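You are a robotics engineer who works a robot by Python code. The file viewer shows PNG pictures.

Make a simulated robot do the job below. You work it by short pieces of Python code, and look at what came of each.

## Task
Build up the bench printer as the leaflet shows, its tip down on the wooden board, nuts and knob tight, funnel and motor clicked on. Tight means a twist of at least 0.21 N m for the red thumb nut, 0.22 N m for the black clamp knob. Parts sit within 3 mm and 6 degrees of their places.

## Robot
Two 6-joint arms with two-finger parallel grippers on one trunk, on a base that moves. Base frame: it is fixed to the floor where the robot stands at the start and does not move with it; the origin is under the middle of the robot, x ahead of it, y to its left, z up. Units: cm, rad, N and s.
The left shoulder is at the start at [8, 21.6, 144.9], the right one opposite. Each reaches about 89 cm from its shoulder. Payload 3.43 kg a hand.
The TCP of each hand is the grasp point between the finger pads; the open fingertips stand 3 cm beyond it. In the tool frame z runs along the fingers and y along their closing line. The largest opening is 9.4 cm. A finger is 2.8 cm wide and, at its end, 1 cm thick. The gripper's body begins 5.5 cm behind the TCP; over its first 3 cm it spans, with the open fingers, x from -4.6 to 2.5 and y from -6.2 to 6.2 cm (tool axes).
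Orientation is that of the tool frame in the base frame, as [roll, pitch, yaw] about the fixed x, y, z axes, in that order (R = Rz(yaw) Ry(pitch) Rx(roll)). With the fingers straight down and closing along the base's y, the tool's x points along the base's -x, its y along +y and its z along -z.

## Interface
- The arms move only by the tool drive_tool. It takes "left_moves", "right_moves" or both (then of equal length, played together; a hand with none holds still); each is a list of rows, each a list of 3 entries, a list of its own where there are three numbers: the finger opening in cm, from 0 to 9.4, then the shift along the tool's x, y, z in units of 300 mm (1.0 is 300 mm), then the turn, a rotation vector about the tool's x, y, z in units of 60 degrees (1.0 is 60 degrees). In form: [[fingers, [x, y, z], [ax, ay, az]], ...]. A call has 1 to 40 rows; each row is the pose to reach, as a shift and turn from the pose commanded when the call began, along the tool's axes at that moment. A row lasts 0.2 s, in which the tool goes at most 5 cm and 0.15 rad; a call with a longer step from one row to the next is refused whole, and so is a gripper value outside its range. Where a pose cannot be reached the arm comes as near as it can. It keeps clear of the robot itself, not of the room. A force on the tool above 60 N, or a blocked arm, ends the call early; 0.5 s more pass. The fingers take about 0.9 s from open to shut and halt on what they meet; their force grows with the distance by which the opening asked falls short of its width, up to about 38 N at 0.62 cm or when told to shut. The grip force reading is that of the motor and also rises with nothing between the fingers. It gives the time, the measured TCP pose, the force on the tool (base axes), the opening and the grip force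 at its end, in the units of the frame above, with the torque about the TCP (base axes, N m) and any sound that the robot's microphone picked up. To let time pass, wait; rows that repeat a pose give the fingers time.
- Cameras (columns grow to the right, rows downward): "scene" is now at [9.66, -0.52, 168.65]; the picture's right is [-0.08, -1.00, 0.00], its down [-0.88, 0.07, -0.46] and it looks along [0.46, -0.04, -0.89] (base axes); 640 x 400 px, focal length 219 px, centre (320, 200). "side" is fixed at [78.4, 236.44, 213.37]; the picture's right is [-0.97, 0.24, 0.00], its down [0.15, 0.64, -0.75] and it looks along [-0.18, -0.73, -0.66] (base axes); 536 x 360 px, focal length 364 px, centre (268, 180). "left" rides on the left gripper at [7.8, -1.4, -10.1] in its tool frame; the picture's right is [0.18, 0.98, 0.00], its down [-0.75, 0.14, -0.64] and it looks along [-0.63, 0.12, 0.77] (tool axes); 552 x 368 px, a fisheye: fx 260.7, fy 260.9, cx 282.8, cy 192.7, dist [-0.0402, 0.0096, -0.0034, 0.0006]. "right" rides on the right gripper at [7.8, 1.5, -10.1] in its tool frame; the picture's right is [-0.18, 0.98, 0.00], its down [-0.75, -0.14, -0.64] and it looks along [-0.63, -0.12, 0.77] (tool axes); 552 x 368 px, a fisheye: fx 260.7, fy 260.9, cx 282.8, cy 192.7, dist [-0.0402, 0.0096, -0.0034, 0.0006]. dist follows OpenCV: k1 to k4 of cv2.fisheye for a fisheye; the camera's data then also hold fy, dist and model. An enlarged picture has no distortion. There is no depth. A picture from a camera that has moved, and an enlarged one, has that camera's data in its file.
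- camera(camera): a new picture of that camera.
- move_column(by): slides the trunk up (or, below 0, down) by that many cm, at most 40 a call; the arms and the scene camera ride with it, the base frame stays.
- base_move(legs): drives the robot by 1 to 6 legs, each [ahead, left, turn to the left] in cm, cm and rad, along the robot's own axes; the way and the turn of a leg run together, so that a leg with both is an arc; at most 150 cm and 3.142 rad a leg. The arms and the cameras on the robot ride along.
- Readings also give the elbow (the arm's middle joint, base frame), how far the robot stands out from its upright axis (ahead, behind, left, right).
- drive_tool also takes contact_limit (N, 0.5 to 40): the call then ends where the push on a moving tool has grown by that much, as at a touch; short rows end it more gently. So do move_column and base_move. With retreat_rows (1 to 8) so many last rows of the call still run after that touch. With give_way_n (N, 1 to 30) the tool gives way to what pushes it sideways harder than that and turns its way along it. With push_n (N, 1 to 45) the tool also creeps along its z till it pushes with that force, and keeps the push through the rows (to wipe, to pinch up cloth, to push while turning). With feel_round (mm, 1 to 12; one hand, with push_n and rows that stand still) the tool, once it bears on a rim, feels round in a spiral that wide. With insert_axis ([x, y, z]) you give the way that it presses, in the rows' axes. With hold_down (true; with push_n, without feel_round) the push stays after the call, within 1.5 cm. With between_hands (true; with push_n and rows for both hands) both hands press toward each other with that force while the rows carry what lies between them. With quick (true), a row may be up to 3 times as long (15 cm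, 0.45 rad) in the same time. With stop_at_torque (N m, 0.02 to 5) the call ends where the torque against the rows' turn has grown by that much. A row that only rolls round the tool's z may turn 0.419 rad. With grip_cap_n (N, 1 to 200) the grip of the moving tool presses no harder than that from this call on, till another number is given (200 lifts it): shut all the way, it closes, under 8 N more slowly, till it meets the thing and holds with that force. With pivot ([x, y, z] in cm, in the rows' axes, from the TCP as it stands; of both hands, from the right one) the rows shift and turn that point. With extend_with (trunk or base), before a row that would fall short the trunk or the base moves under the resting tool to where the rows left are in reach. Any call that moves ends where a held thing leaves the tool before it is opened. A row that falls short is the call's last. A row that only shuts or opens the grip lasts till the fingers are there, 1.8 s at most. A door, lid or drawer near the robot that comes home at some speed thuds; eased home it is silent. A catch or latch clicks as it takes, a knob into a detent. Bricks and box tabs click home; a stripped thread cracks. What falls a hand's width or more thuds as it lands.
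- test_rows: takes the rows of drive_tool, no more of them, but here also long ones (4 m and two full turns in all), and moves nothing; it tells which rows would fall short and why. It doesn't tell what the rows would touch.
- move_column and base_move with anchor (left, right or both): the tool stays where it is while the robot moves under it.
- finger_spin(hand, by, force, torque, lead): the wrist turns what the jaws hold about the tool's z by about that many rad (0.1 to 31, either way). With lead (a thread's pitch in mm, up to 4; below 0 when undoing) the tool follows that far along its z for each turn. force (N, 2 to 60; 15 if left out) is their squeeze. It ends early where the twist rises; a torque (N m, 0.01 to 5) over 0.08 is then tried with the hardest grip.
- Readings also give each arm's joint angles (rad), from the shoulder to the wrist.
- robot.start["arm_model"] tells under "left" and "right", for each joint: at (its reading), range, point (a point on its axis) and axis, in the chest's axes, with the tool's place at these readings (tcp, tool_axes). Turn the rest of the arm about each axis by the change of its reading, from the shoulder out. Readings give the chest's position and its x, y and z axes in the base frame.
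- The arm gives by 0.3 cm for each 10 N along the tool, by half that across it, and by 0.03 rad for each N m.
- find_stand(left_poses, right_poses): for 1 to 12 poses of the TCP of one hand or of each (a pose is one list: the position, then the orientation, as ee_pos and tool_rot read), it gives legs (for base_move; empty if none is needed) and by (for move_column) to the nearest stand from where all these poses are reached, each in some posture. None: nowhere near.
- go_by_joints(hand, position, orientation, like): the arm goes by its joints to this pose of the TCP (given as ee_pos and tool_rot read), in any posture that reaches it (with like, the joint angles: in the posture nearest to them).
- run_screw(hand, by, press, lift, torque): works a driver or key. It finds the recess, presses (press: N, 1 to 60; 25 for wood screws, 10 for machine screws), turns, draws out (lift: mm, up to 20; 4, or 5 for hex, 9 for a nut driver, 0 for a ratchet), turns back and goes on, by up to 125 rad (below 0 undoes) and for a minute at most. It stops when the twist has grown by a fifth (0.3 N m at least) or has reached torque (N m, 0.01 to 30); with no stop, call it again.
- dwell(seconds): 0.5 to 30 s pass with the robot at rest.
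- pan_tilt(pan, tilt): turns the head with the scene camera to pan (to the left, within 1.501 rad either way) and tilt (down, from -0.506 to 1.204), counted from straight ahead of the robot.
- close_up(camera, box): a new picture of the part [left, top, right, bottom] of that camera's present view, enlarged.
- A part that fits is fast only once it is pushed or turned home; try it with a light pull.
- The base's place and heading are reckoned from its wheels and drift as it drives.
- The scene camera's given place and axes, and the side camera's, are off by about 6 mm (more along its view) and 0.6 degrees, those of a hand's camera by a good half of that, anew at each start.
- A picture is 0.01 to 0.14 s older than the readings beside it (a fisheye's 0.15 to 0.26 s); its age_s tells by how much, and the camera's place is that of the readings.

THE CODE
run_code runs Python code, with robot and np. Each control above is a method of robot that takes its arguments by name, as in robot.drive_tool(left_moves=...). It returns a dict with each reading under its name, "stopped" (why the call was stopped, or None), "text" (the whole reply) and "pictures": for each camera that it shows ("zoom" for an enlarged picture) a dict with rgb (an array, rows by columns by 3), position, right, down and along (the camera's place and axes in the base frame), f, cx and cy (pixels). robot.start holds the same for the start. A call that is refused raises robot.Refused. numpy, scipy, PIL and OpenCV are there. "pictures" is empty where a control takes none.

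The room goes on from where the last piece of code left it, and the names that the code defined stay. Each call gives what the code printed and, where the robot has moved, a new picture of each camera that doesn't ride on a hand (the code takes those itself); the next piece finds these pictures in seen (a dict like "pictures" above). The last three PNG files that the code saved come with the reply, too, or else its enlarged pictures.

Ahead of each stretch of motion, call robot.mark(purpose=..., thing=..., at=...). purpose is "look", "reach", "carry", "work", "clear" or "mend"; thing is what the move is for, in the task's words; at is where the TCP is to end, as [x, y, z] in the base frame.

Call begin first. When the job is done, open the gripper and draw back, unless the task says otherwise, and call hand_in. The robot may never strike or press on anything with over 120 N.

Request:
begin()

```text
The code runs in /workdir/runs/start0.
clock: 0.0
left_ee_pos: [60.88, 21.99, 103.28]
left_tool_rot: [3.141, 0.0, 3.141]
left_contact_force: [0.7, 0.3, -0.4]
left_ft_torque: [-0.01, 0.01, -0.01]
left_gripper_width: 9.38
left_finger_force: 0.1
left_joint angles: [0.009, 0.541, 0.0, 1.4, 0.0, -1.941, -0.009]
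left_elbow: [29.73, 21.6, 115.57]
right_ee_pos: [41.43, -20.09, 97.98]
right_tool_rot: [3.14, 0.001, 3.141]
right_contact_force: [-0.5, -0.3, 0.3]
right_ft_torque: [0.01, 0.02, 0.06]
right_gripper_width: 9.4
right_finger_force: 0.0
right_joint angles: [-0.042, -0.017, 0.0, 2.019, 0.0, -2.002, 0.042]
right_elbow: [11.03, -21.42, 108.5]
trunk travel left (down, up): [-78.0, 6.0]
robot x, y, heading: [0.25, -0.02, 0.0]
stands out: [65.4, 37.4, 34.9, 32.9]
chest position: [0.06, -0.0, 144.82]
chest axes: [[1.0, 0.0, -0.0002], [0.0, 1.0, 0.0], [0.0002, 0.0, 1.0]]
head pan, tilt: [-0.079, 1.091]
at 0 s; pictures: scene, side
```

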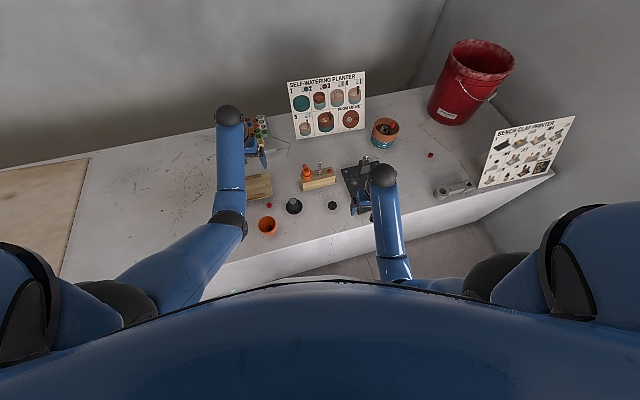

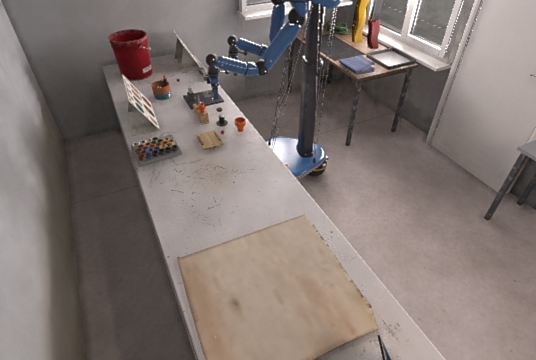

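```python
from PIL import Image
def sv(r,name,key='zoom',scale=1):
    im=Image.fromarray(r['pictures'][key]['rgb'])
    if scale!=1: im=im.resize((int(im.width*scale),int(im.height*scale)),Image.LANCZOS)
    im.save(name); return r['pictures'][key]
r=robot.close_up(camera='scene',box=[470,105,585,195]); p=sv(r,'a.png'); print(p['rgb'].shape, {k:v for k,v in p.items() if k!='rgb'})
r=robot.close_up(camera='scene',box=[235,140,395,245]); sv(r,'b.png')
r=robot.close_up(camera='side',box=[170,70,270,160]); sv(r,'c.png')
print(r['text'])
print(robot.start.keys()); print(robot.start['arm_model'])
```

```text
(400, 640, 3) {'position': array([  9.66,  -0.52, 168.65]), 'right': array([-0.0787, -0.9969,  0.    ]), 'down': array([-0.8846,  0.0698, -0.4611]), 'along': array([ 0.4597, -0.0363, -0.8873]), 'f': 975.2, 'cx': -602.2, 'cy': 422.2, 'age_s': 0.095}
4.00 times; it has an f, cx and cy of its own
dict_keys(['stopped', 'text', 'clock', 'left_ee_pos', 'left_tool_rot', 'left_contact_force', 'left_ft_torque', 'left_gripper_width', 'left_finger_force', 'left_joint angles', 'left_elbow', 'right_ee_pos', 'right_tool_rot', 'right_contact_force', 'right_ft_torque', 'right_gripper_width', 'right_finger_force', 'right_joint angles', 'right_elbow', 'trunk travel left (down, up)', 'robot x, y, heading', 'stands out', 'chest position', 'chest axes', 'head pan, tilt', 'pictures', 'arm_model'])
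{'left': {'at': [0.00785, 0.54053, 0.0, 1.40063, -0.00035, -1.94098, -0.0089], 'range': [[-1.8675, 1.8675], [-1.15192, 2.16421], [0.0, 0.0], [0.03491, 2.56563], [-2.86234, 2.86234], [-2.00713, 2.00713], [-3.00197, 3.00197]], 'point': [[7.96, 21.56, 10.21], [7.97, 21.56, 0.02], [13.56, 21.61, -9.3], [29.8, 21.74, -29.14], [40.61, 21.82, -28.91], [60.74, 21.98, -21.09], [60.74, 21.98, -28.09]], 'axis': [[-0.0002, 0.0, 1.0], [0.0079, -1.0, 0.0], [0.0, 0.0, 0.0], [0.0079, -1.0, 0.0], [-0.9321, -0.0074, -0.3622], [0.008, -1.0, -0.0003], [-0.0004, -0.0003, 1.0]], 'slides': [False, False, False, False, False, False, False], 'tcp': [60.75, 21.99, -41.59], 'tool_axes': [[-1.0, 0.0008, -0.0004], [0.0008, 1.0, 0.0003], [0.0004, 0.0003, -1.0]]}, 'right': {'at': [-0.04224, -0.0178, 0.0, 2.01917, 0.0, -2.00137, 0.04241], 'range': [[-1.8675, 1.8675], [-1.15192, 2.16421], [0.0, 0.0], [0.03491, 2.56563], [-2.86234, 2.86234], [-2.00713, 2.00713], [-3.00197, 3.00197]], 'point': [[7.96, -21.56, 10.21], [7.97, -21.56, 0.02], [7.78, -21.57, -10.85], [11.03, -21.43, -36.28], [21.8, -20.98, -35.4], [41.4, -20.15, -26.38], [41.4, -20.15, -33.38]], 'axis': [[0.0002, 0.0, -1.0], [0.0423, -0.9991, 0.0], [0.0, 0.0, 0.0], [0.0423, -0.9991, 0.0], [0.9078, 0.0384, 0.4176], [0.0423, -0.9991, 0.0], [0.0003, 0.0, -1.0]], 'slides': [False, False, False, False, False, False, False], 'tcp': [41.41, -20.15, -46.88], 'tool_axes': [[-1.0, 0.0001, -0.0003], [0.0001, 1.0, 0.0], [0.0003, 0.0, -1.0]]}}
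at 0 s; pictures: a.png, b.png, c.png
```

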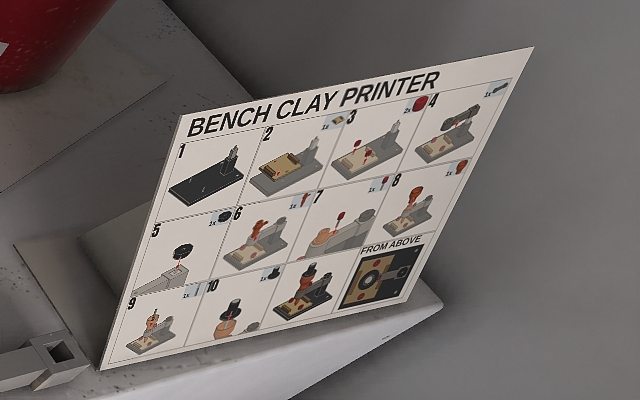

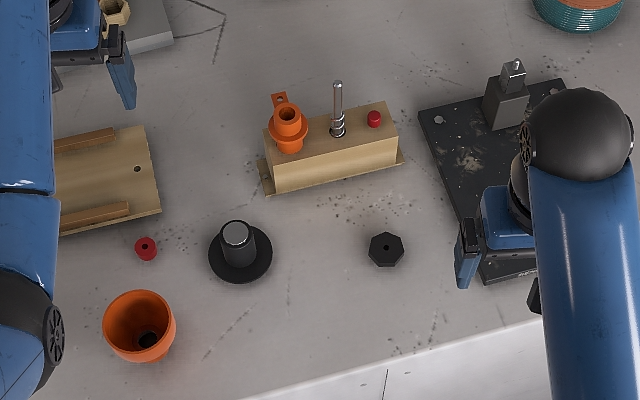

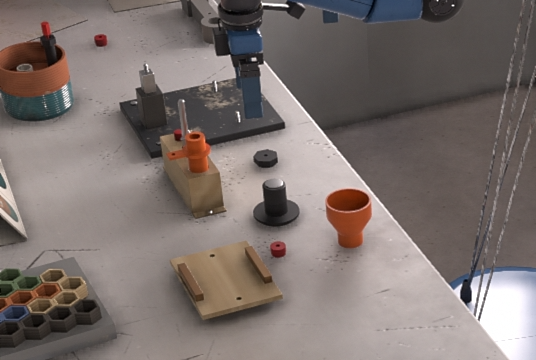

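```python
import cv2
def zoom(cam,box):
    r=robot.close_up(camera=cam,box=box); return r['pictures']['zoom']
def info(p): return {k:v for k,v in p.items() if k!='rgb'}
p=zoom('scene',[470,110,520,142]); print(p['rgb'].shape,info(p))
p0=robot.start['pictures']['scene']; print(info(p0))
# corners in 4x pic
c4=np.array([[181,116],[534,46],[405,302],[99,370]],float)
cs=(c4-np.array([-602.2,422.2]))/975.2*p0['f']+np.array([p0['cx'],p0['cy']]); print(cs)
W,H=1800,1300
acc=np.zeros((H,W,3));wt=np.zeros((H,W,1))
for box in [[490,112,545,146],[530,112,585,146],[480,135,535,169],[515,135,570,169],[470,157,525,191],[505,155,560,189]]:
    p=zoom('scene',box)
    cz=(cs-np.array([p0['cx'],p0['cy']]))/p0['f']*p['f']+np.array([p['cx'],p['cy']])
    M=cv2.getPerspectiveTransform(cz.astype('f4'),np.array([[0,0],[W,0],[W,H],[0,H]],'f4'))
    a=cv2.warpPerspective(p['rgb'],M,(W,H),flags=cv2.INTER_CUBIC); m=cv2.warpPerspective(np.ones(p['rgb'].shape[:2]),M,(W,H))
    m=cv2.erode((m>0.99).astype('u1'),np.ones((9,9)))[...,None]
    acc+=a*m;wt+=m
    print(p['f'])
L=(acc/np.maximum(wt,1)).astype('u1'); Image.fromarray(L).save('leaf.png')
```

```text
(400, 640, 3) {'position': array([  9.66,  -0.52, 168.65]), 'right': array([-0.0787, -0.9969,  0.    ]), 'down': array([-0.8846,  0.0698, -0.4611]), 'along': array([ 0.4597, -0.0363, -0.8873]), 'f': 2742.6, 'cx': -1867.5, 'cy': 1125.0, 'age_s': 0.095}
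{'position': array([  9.66,  -0.52, 168.65]), 'right': array([-0.0787, -0.9969,  0.    ]), 'down': array([-0.8846,  0.0698, -0.4611]), 'along': array([ 0.4597, -0.0363, -0.8873]), 'f': 219.4, 'cx': 320.0, 'cy': 200.0, 'age_s': 0.095}
[[496.20393765 131.11127974]
 [575.62169811 115.36271534]
 [546.59934372 172.95746514]
 [477.75561936 188.25607055]]
2553.2
2553.2
2553.2
2553.2
2553.2
2553.2
at 0 s; pictures: leaf.png
```

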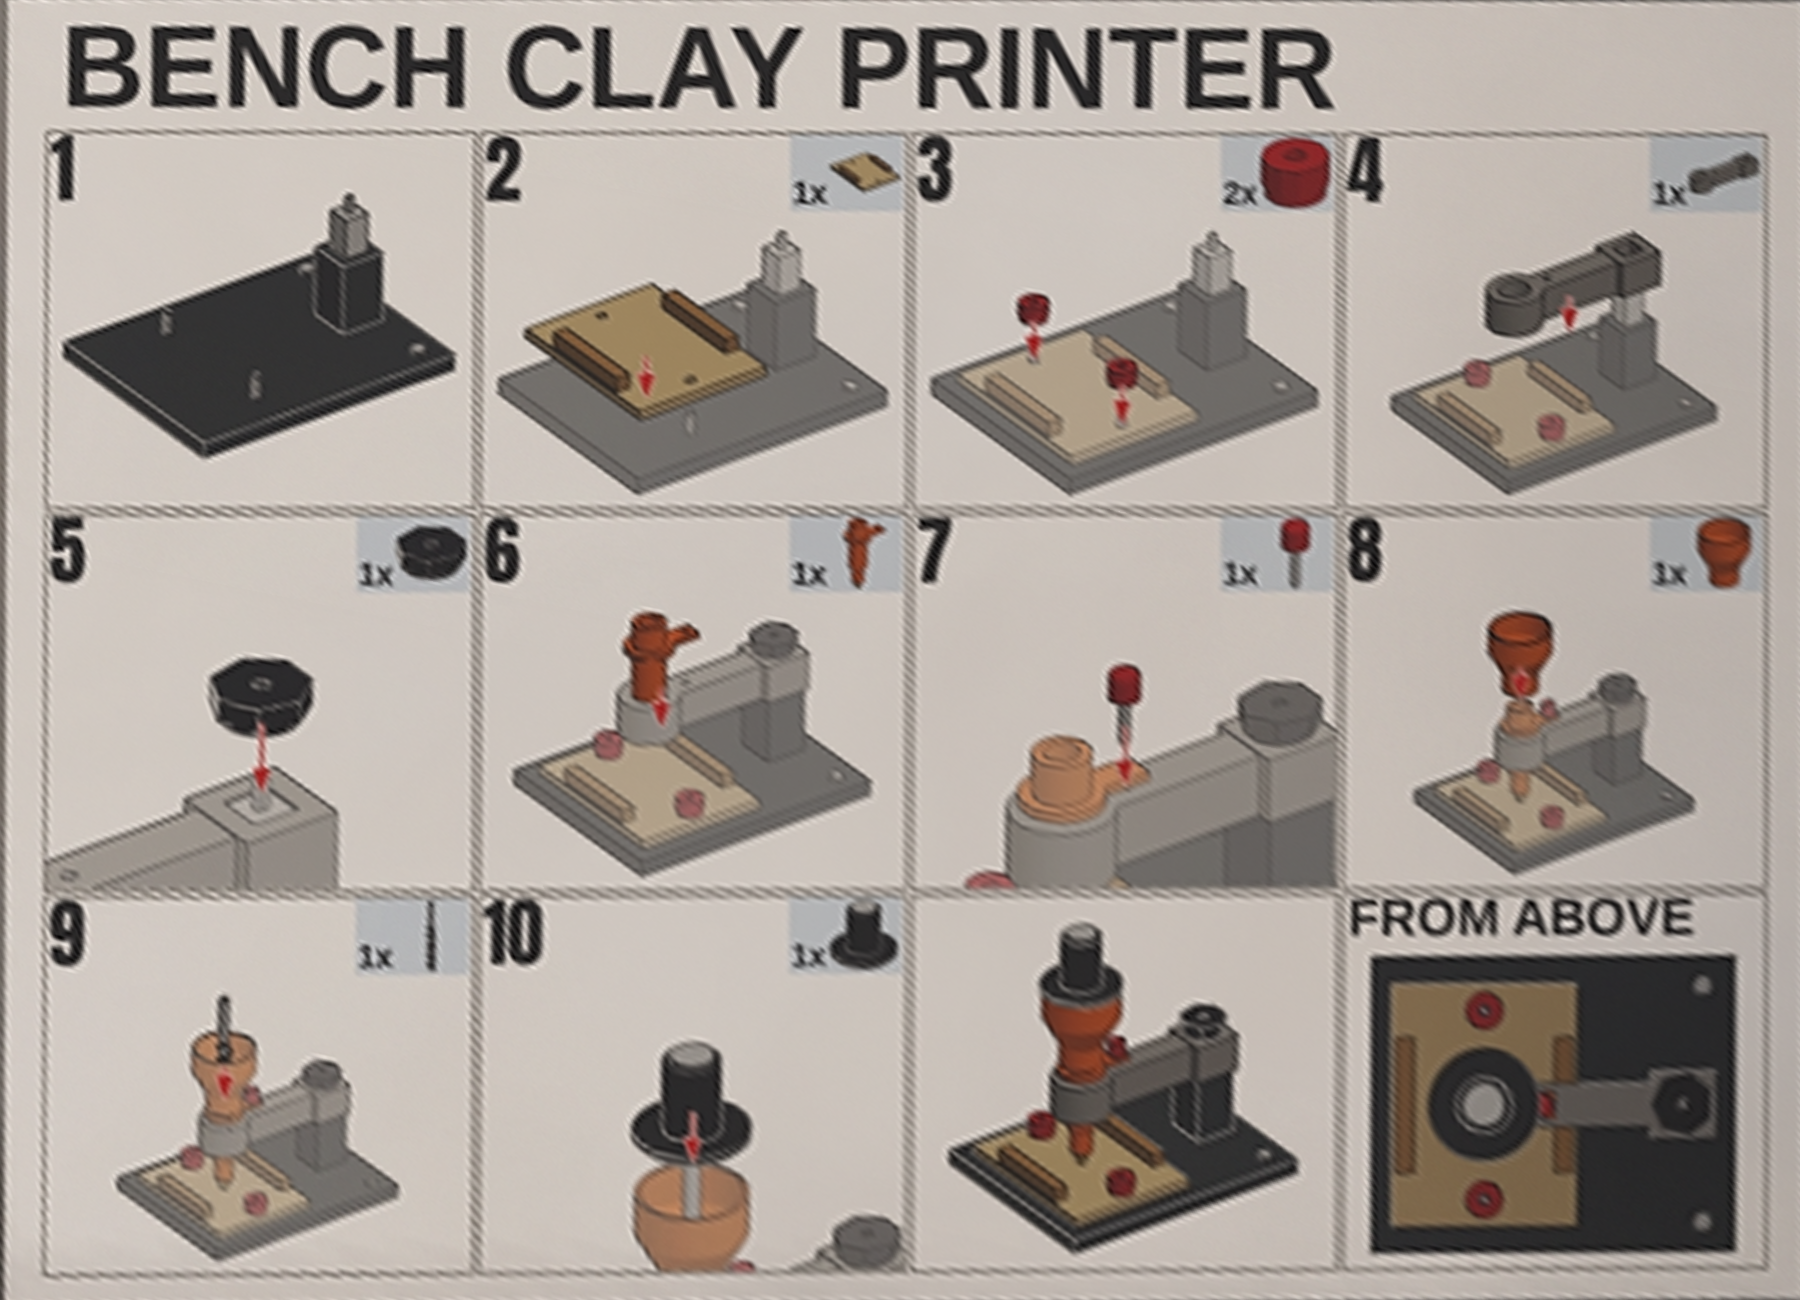

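```python
def cam(c):
    return robot.camera(camera=c)['pictures'][c]
def save(p,name,scale=1):
    im=Image.fromarray(p['rgb'] if isinstance(p,dict) else p)
    if scale!=1: im=im.resize((int(im.width*scale),int(im.height*scale)),Image.LANCZOS)
    im.save(name)
PL0=cam('left');PR0=cam('right');PS0=cam('scene')
save(PL0,'a.png',2);save(PR0,'b.png',2);save(PS0,'c.png',2)
print(info(PL0));print(info(PR0))
```

```text
{'position': array([ 53.01,  20.48, 113.15]), 'right': array([-0.1833,  0.9831, -0.    ]), 'down': array([0.754 , 0.1407, 0.6416]), 'along': array([ 0.6307,  0.1176, -0.767 ]), 'f': 260.7, 'cx': 282.8, 'cy': 192.7, 'fy': 260.9, 'dist': array([-0.0402,  0.0096, -0.0034,  0.0006]), 'model': 'fisheye', 'age_s': 0.228}
{'position': array([ 33.64, -18.74, 108.11]), 'right': array([ 1.840e-01,  9.829e-01, -4.000e-04]), 'down': array([ 0.7538, -0.1408,  0.6418]), 'along': array([ 0.6308, -0.1184, -0.7669]), 'f': 260.7, 'cx': 282.8, 'cy': 192.7, 'fy': 260.9, 'dist': array([-0.0402,  0.0096, -0.0034,  0.0006]), 'model': 'fisheye', 'age_s': 0.235}
at 0 s; pictures: a.png, b.png, c.png
```

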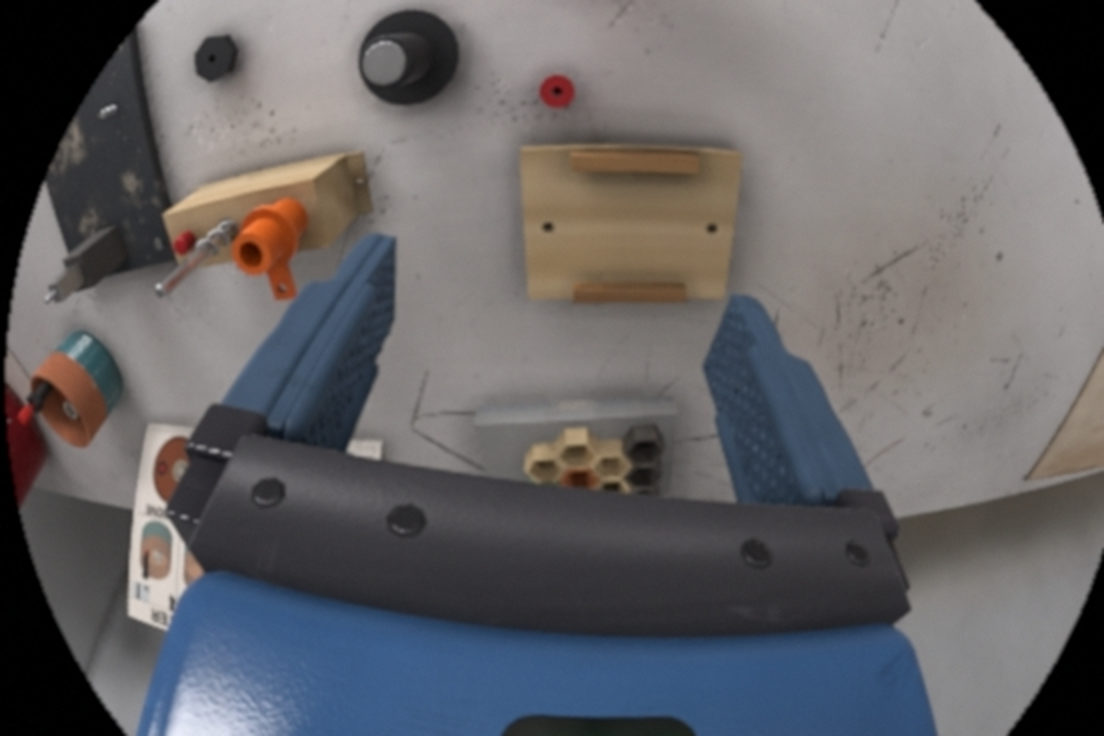

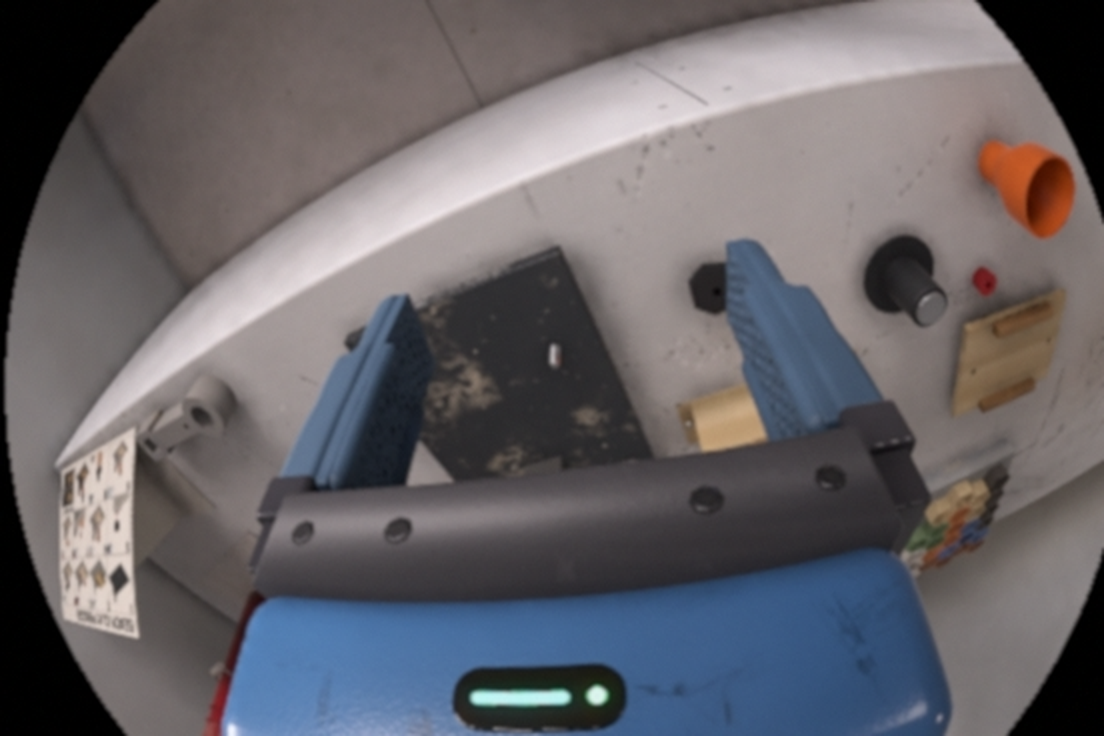

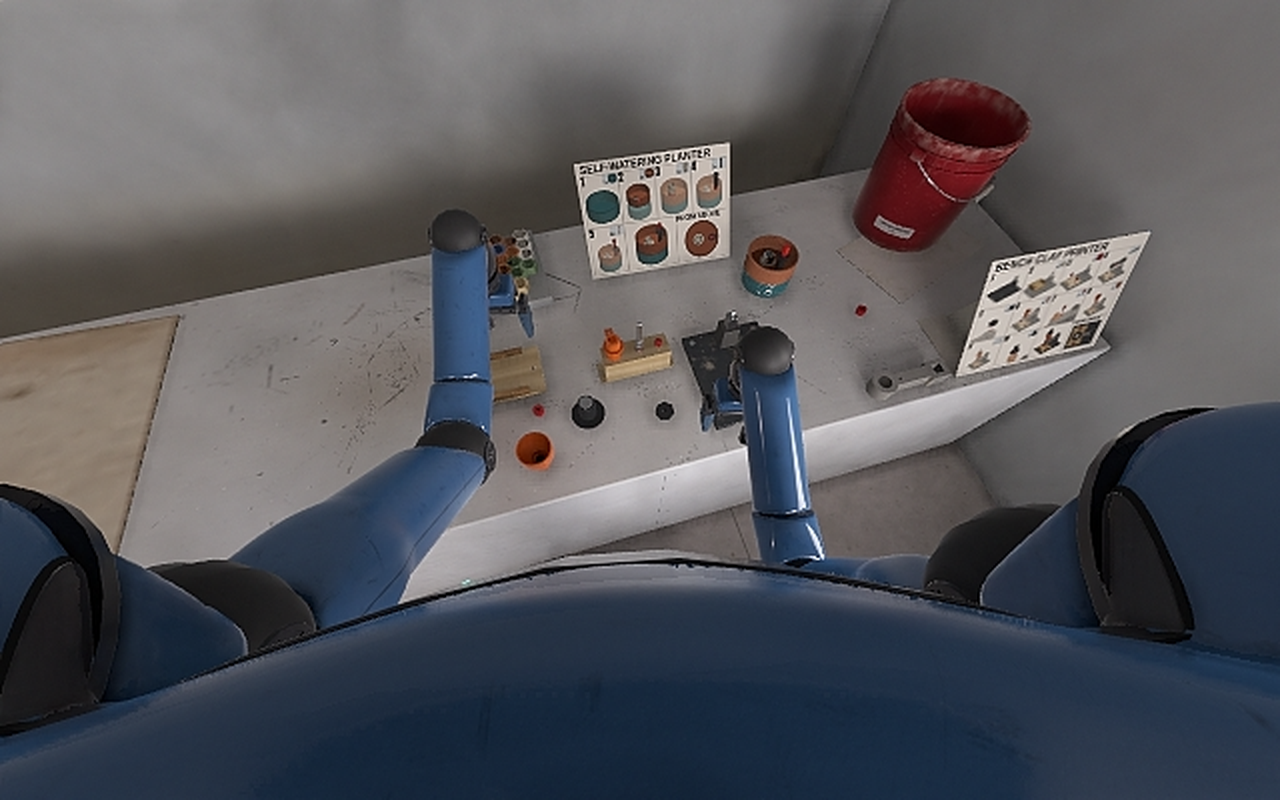

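```python
from scipy.spatial.transform import Rotation as Rot
from scipy.optimize import least_squares
P={}
def Z(name,c,cx,cy,w,show=True,scale=1.5):
    asp={'scene':400/640,'side':360/536,'left':368/552,'right':368/552}[c]
    p=zoom(c,[cx-w/2,cy-w*asp/2,cx+w/2,cy+w*asp/2]); p['cam']=c; P[name]=p
    if show: save(p,name+'.png',scale)
    return p
Z('s_rack','scene',318,176,64,scale=2)
Z('s_base','scene',366,185,100,scale=2)
Z('s_arm','scene',450,178,90,scale=2)
```

```text
at 0 s; pictures: s_rack.png, s_base.png, s_arm.png
```

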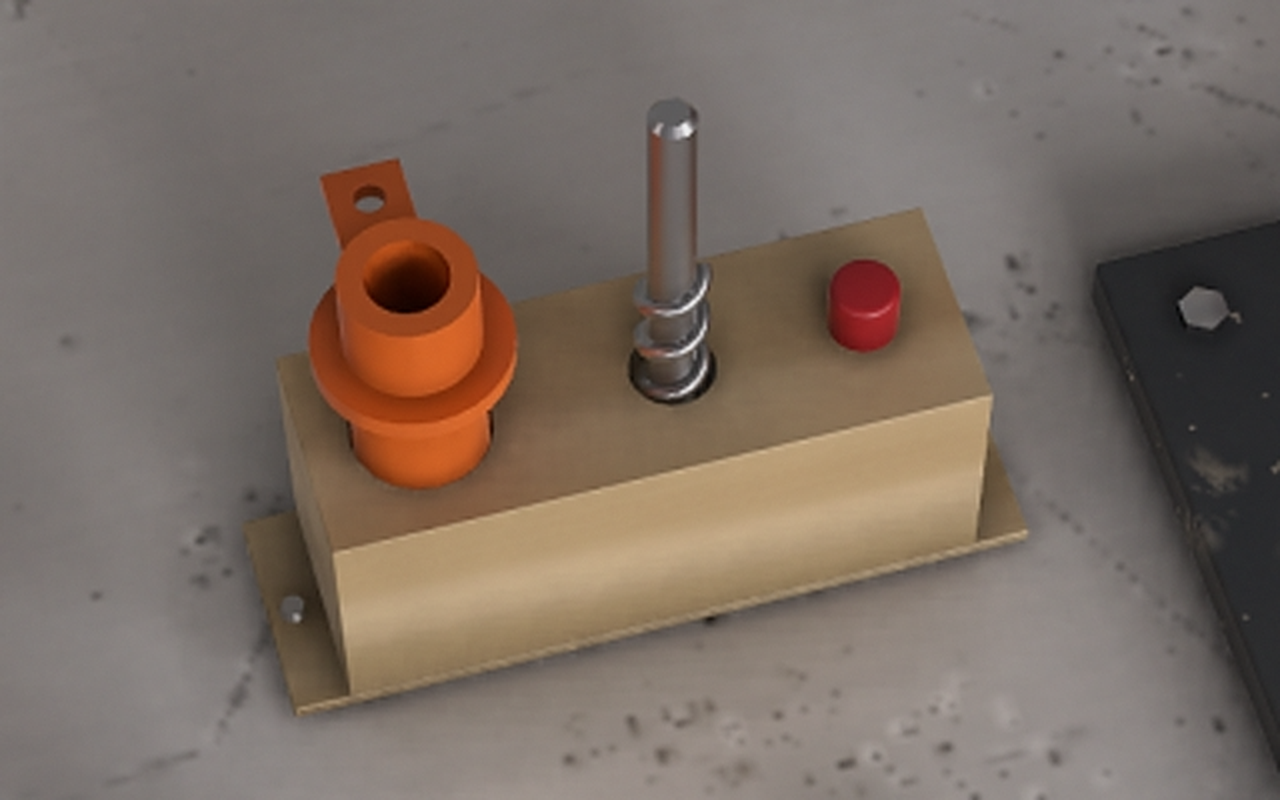

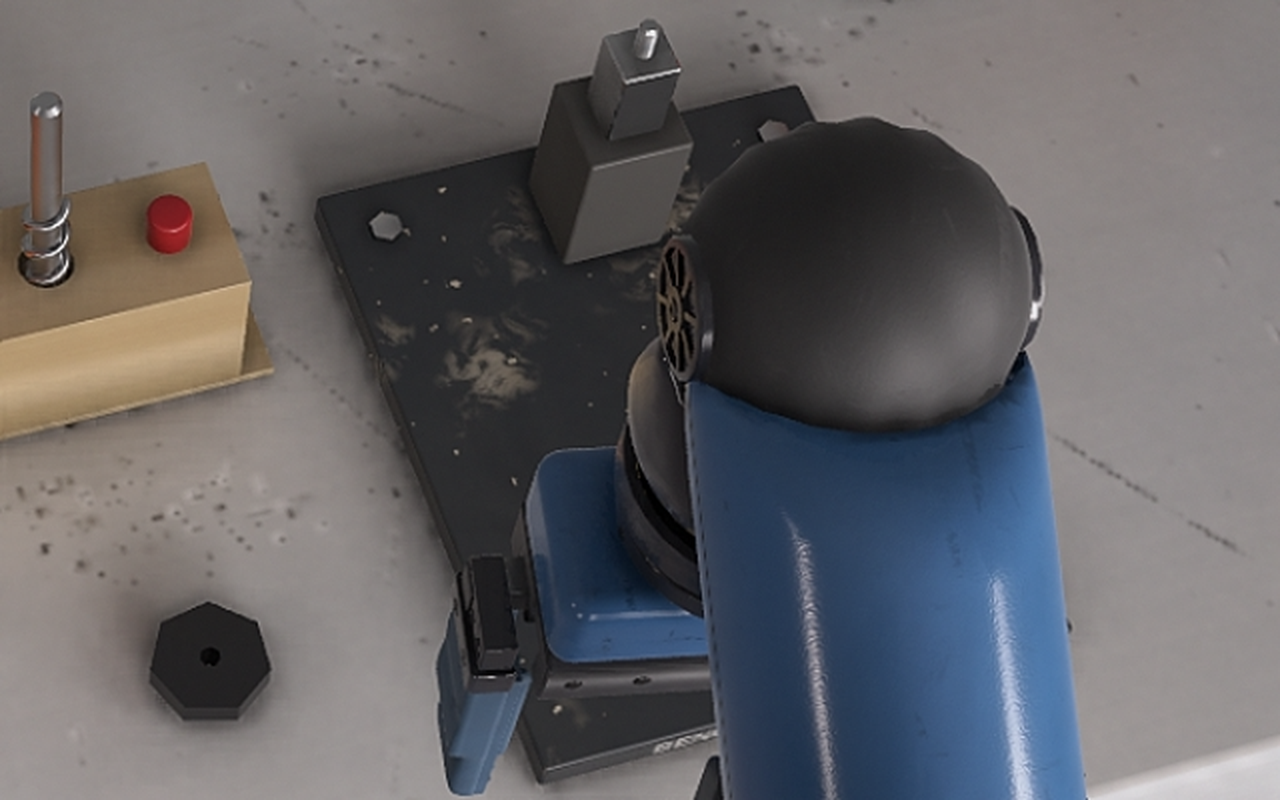

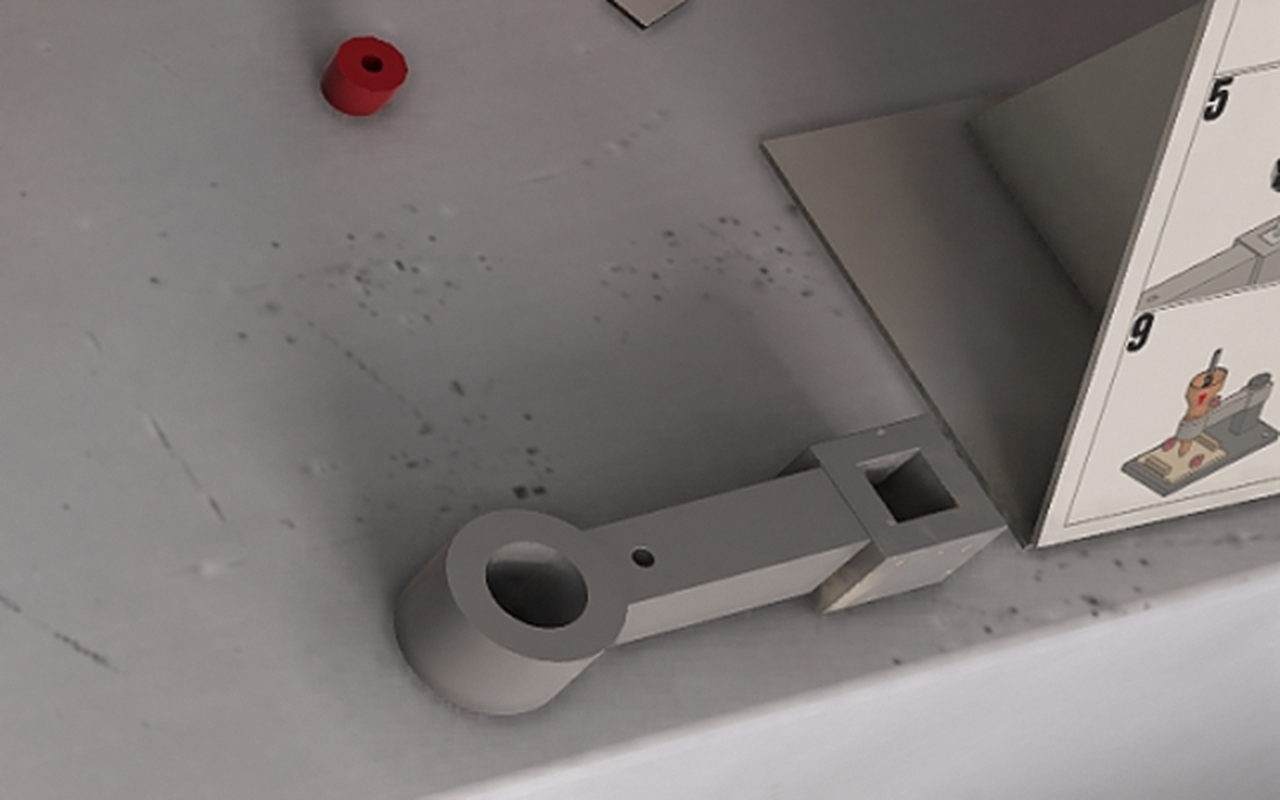

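```python
Z('d_base','side',203,98,56,scale=2)
Z('d_mid','side',220,125,64,scale=2)
Z('d_arm','side',197,72,56,scale=2)
```

```text
at 0 s; pictures: d_base.png, d_mid.png, d_arm.png
```

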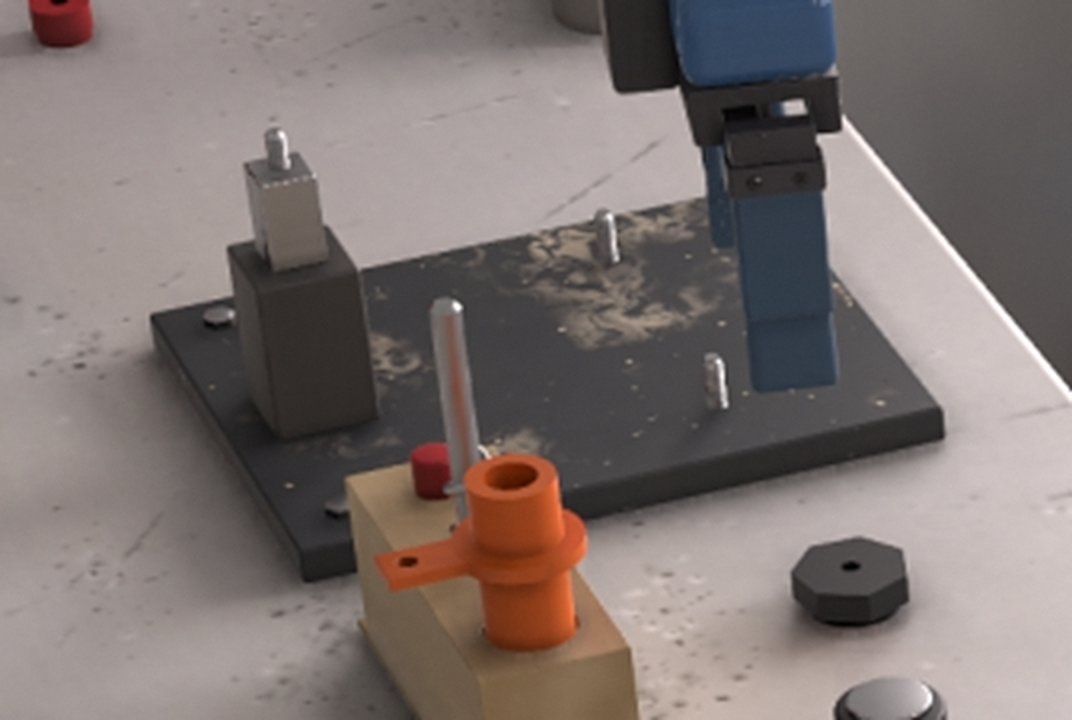

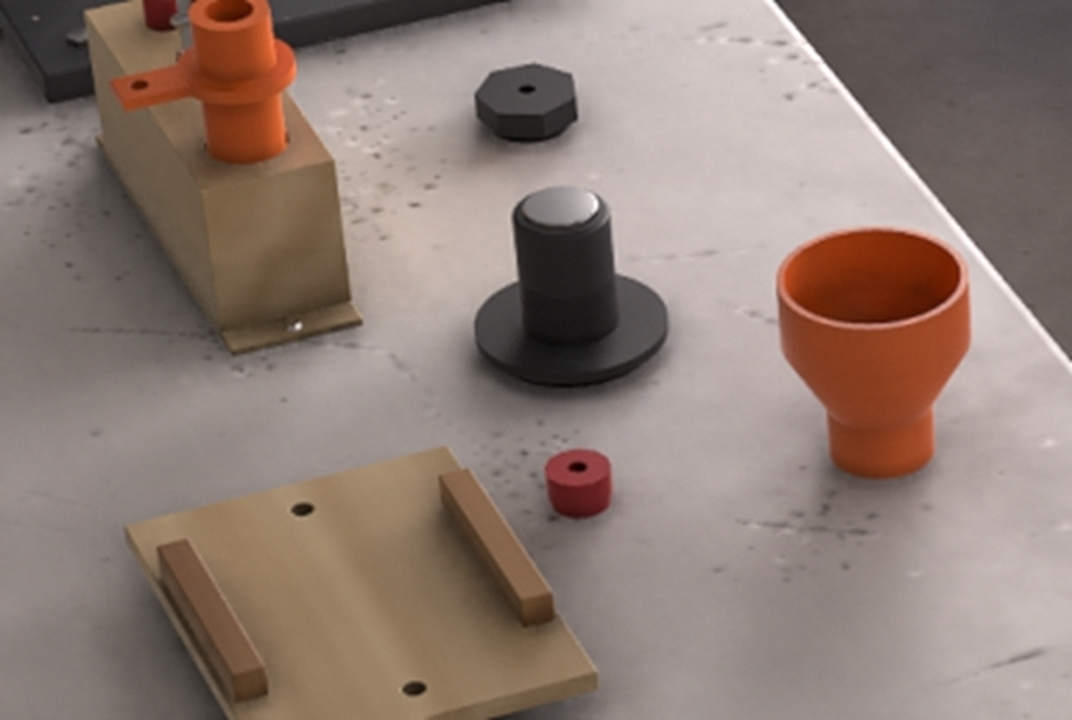

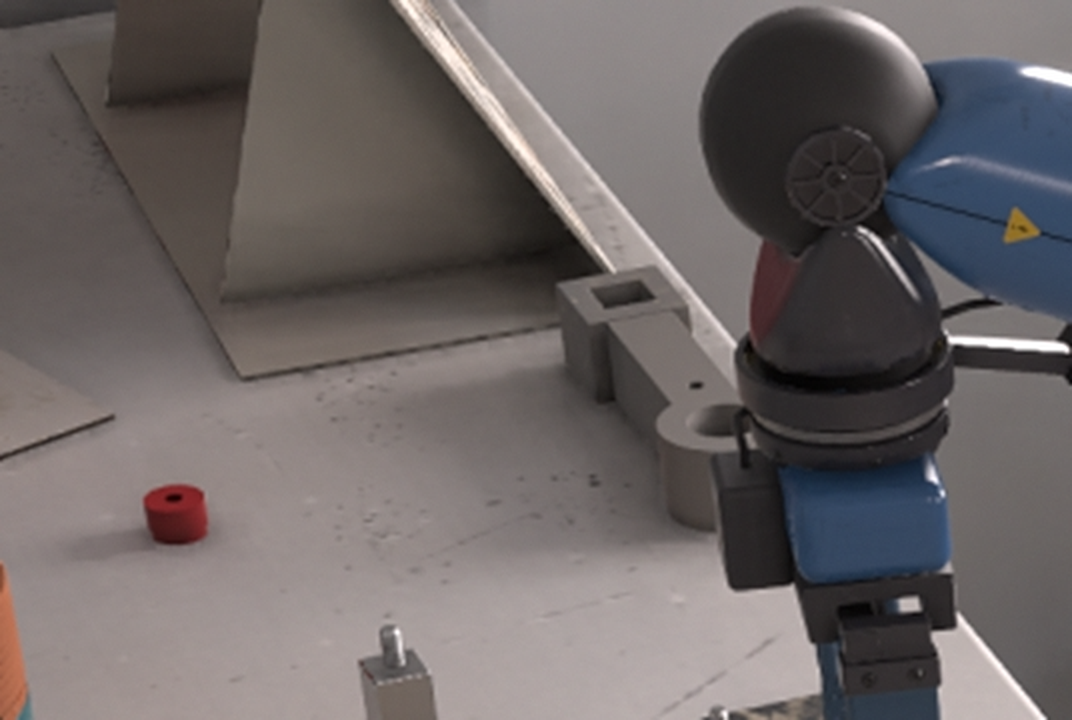

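```python
Z('l_board','left',310,95,190,scale=2)
Z('l_rack','left',125,115,150,scale=2)
Z('s_left','scene',285,205,110,scale=2)
print(info(P['l_board']))
```

```text
{'position': array([ 53.01,  20.48, 113.15]), 'right': array([-0.1833,  0.9831, -0.    ]), 'down': array([0.754 , 0.1407, 0.6416]), 'along': array([ 0.6307,  0.1176, -0.767 ]), 'f': 594.5, 'cx': 187.0, 'cy': 555.5, 'age_s': 0.228, 'cam': 'left'}
at 0 s; pictures: l_board.png, l_rack.png, s_left.png
```

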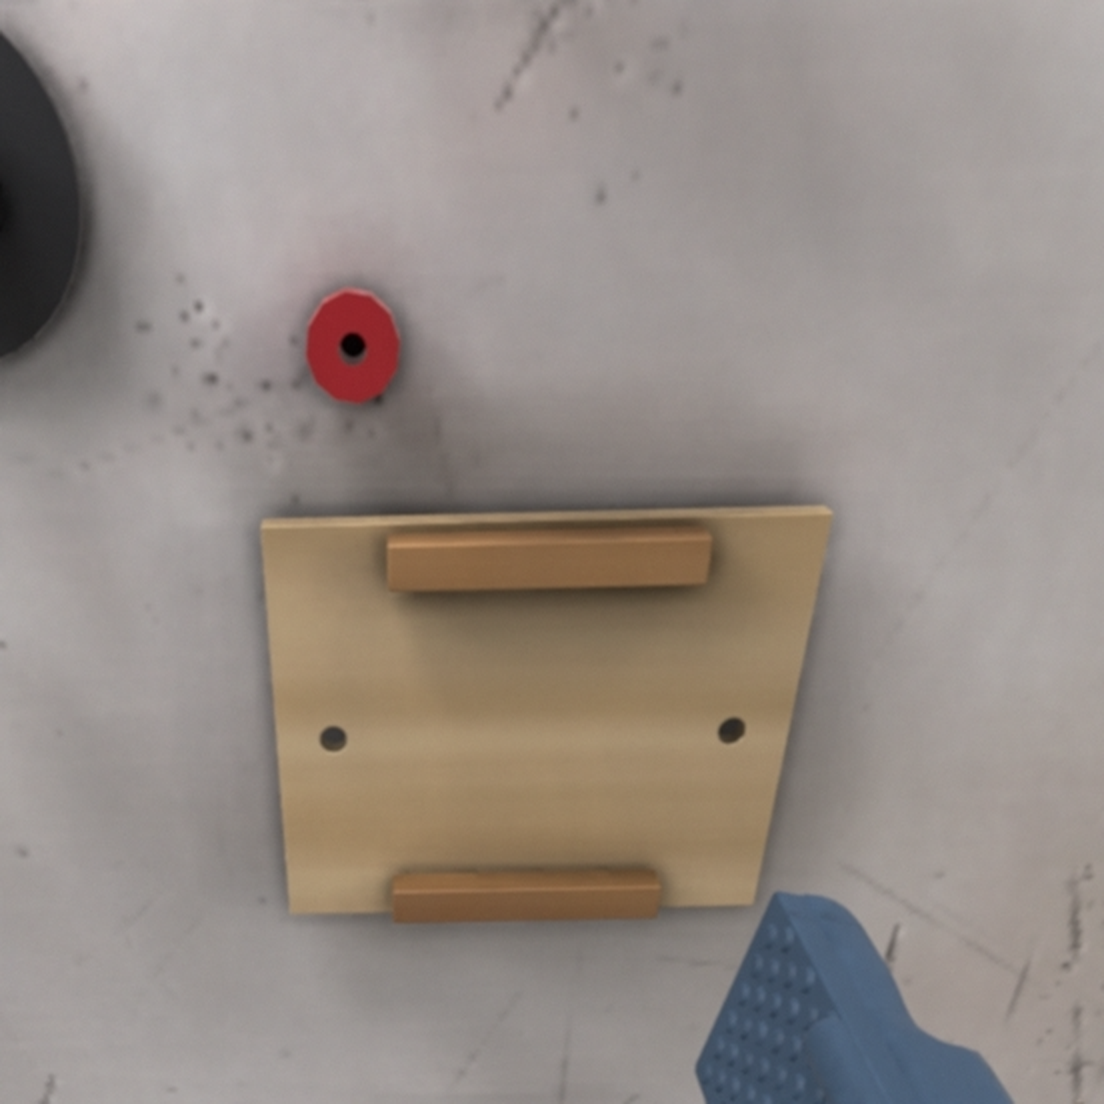

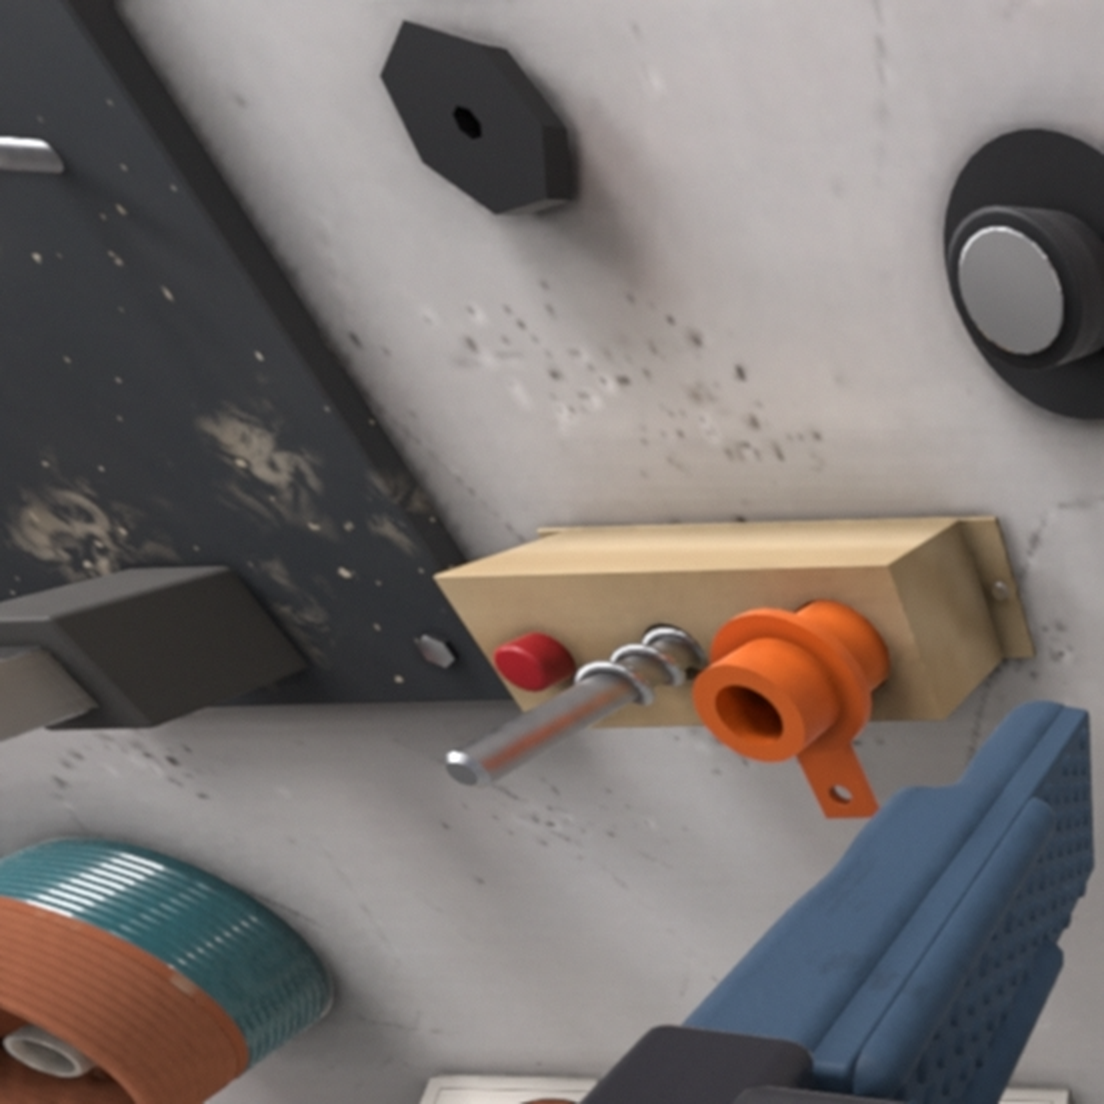

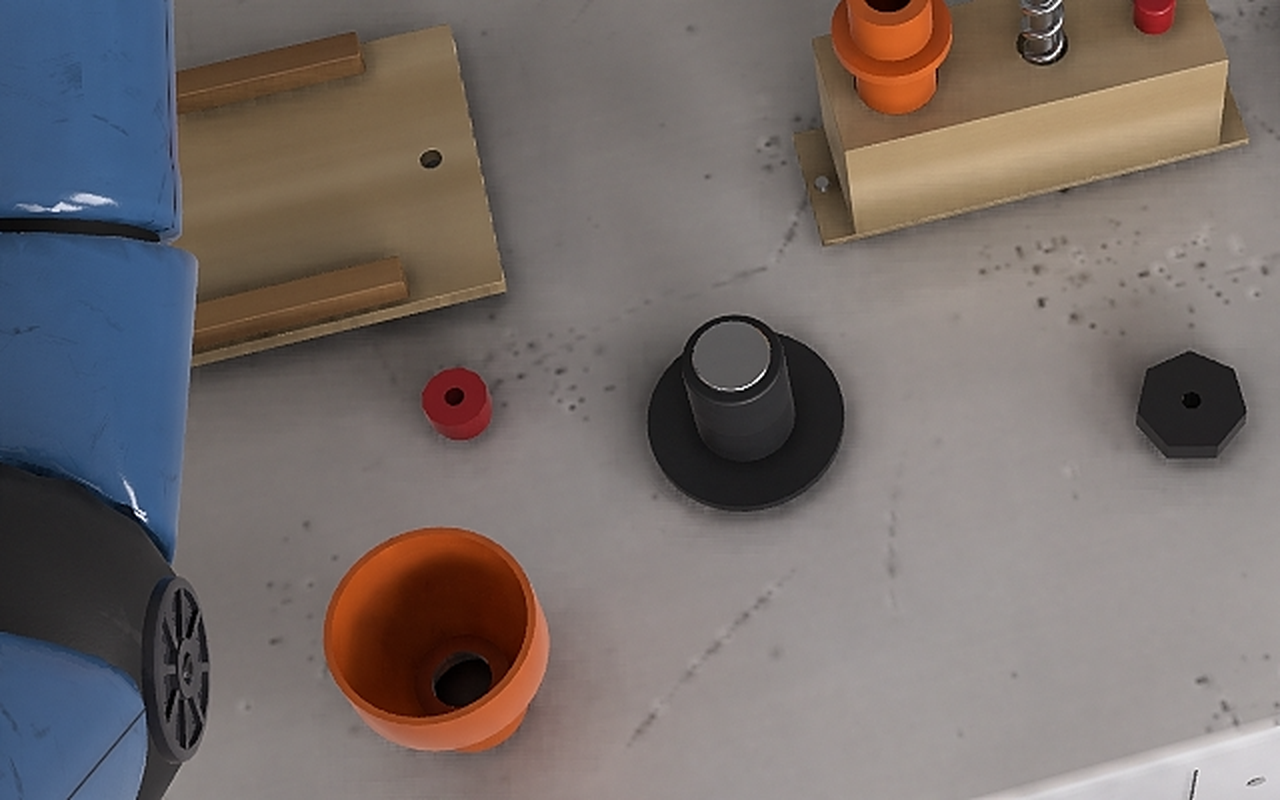

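```python
Z('r_base','right',290,175,200,scale=2)
Z('r_left','right',470,150,130,scale=2)
Z('r_arm','right',95,215,90,scale=2)
for k in ['r_base','r_left','r_arm']: print(info(P[k]))
```

```text
{'position': array([ 33.64, -18.74, 108.11]), 'right': array([ 1.840e-01,  9.829e-01, -4.000e-04]), 'down': array([ 0.7538, -0.1408,  0.6418]), 'along': array([ 0.6308, -0.1184, -0.7669]), 'f': 649.8, 'cx': 253.5, 'cy': 327.1, 'age_s': 0.235, 'cam': 'right'}
{'position': array([ 33.64, -18.74, 108.11]), 'right': array([ 1.840e-01,  9.829e-01, -4.000e-04]), 'down': array([ 0.7538, -0.1408,  0.6418]), 'along': array([ 0.6308, -0.1184, -0.7669]), 'f': 467.0, 'cx': -239.1, 'cy': 409.7, 'age_s': 0.235, 'cam': 'right'}
{'position': array([ 33.64, -18.74, 108.11]), 'right': array([ 1.840e-01,  9.829e-01, -4.000e-04]), 'down': array([ 0.7538, -0.1408,  0.6418]), 'along': array([ 0.6308, -0.1184, -0.7669]), 'f': 758.6, 'cx': 1021.3, 'cy': 177.5, 'age_s': 0.235, 'cam': 'right'}
at 0 s; pictures: r_base.png, r_left.png, r_arm.png
```

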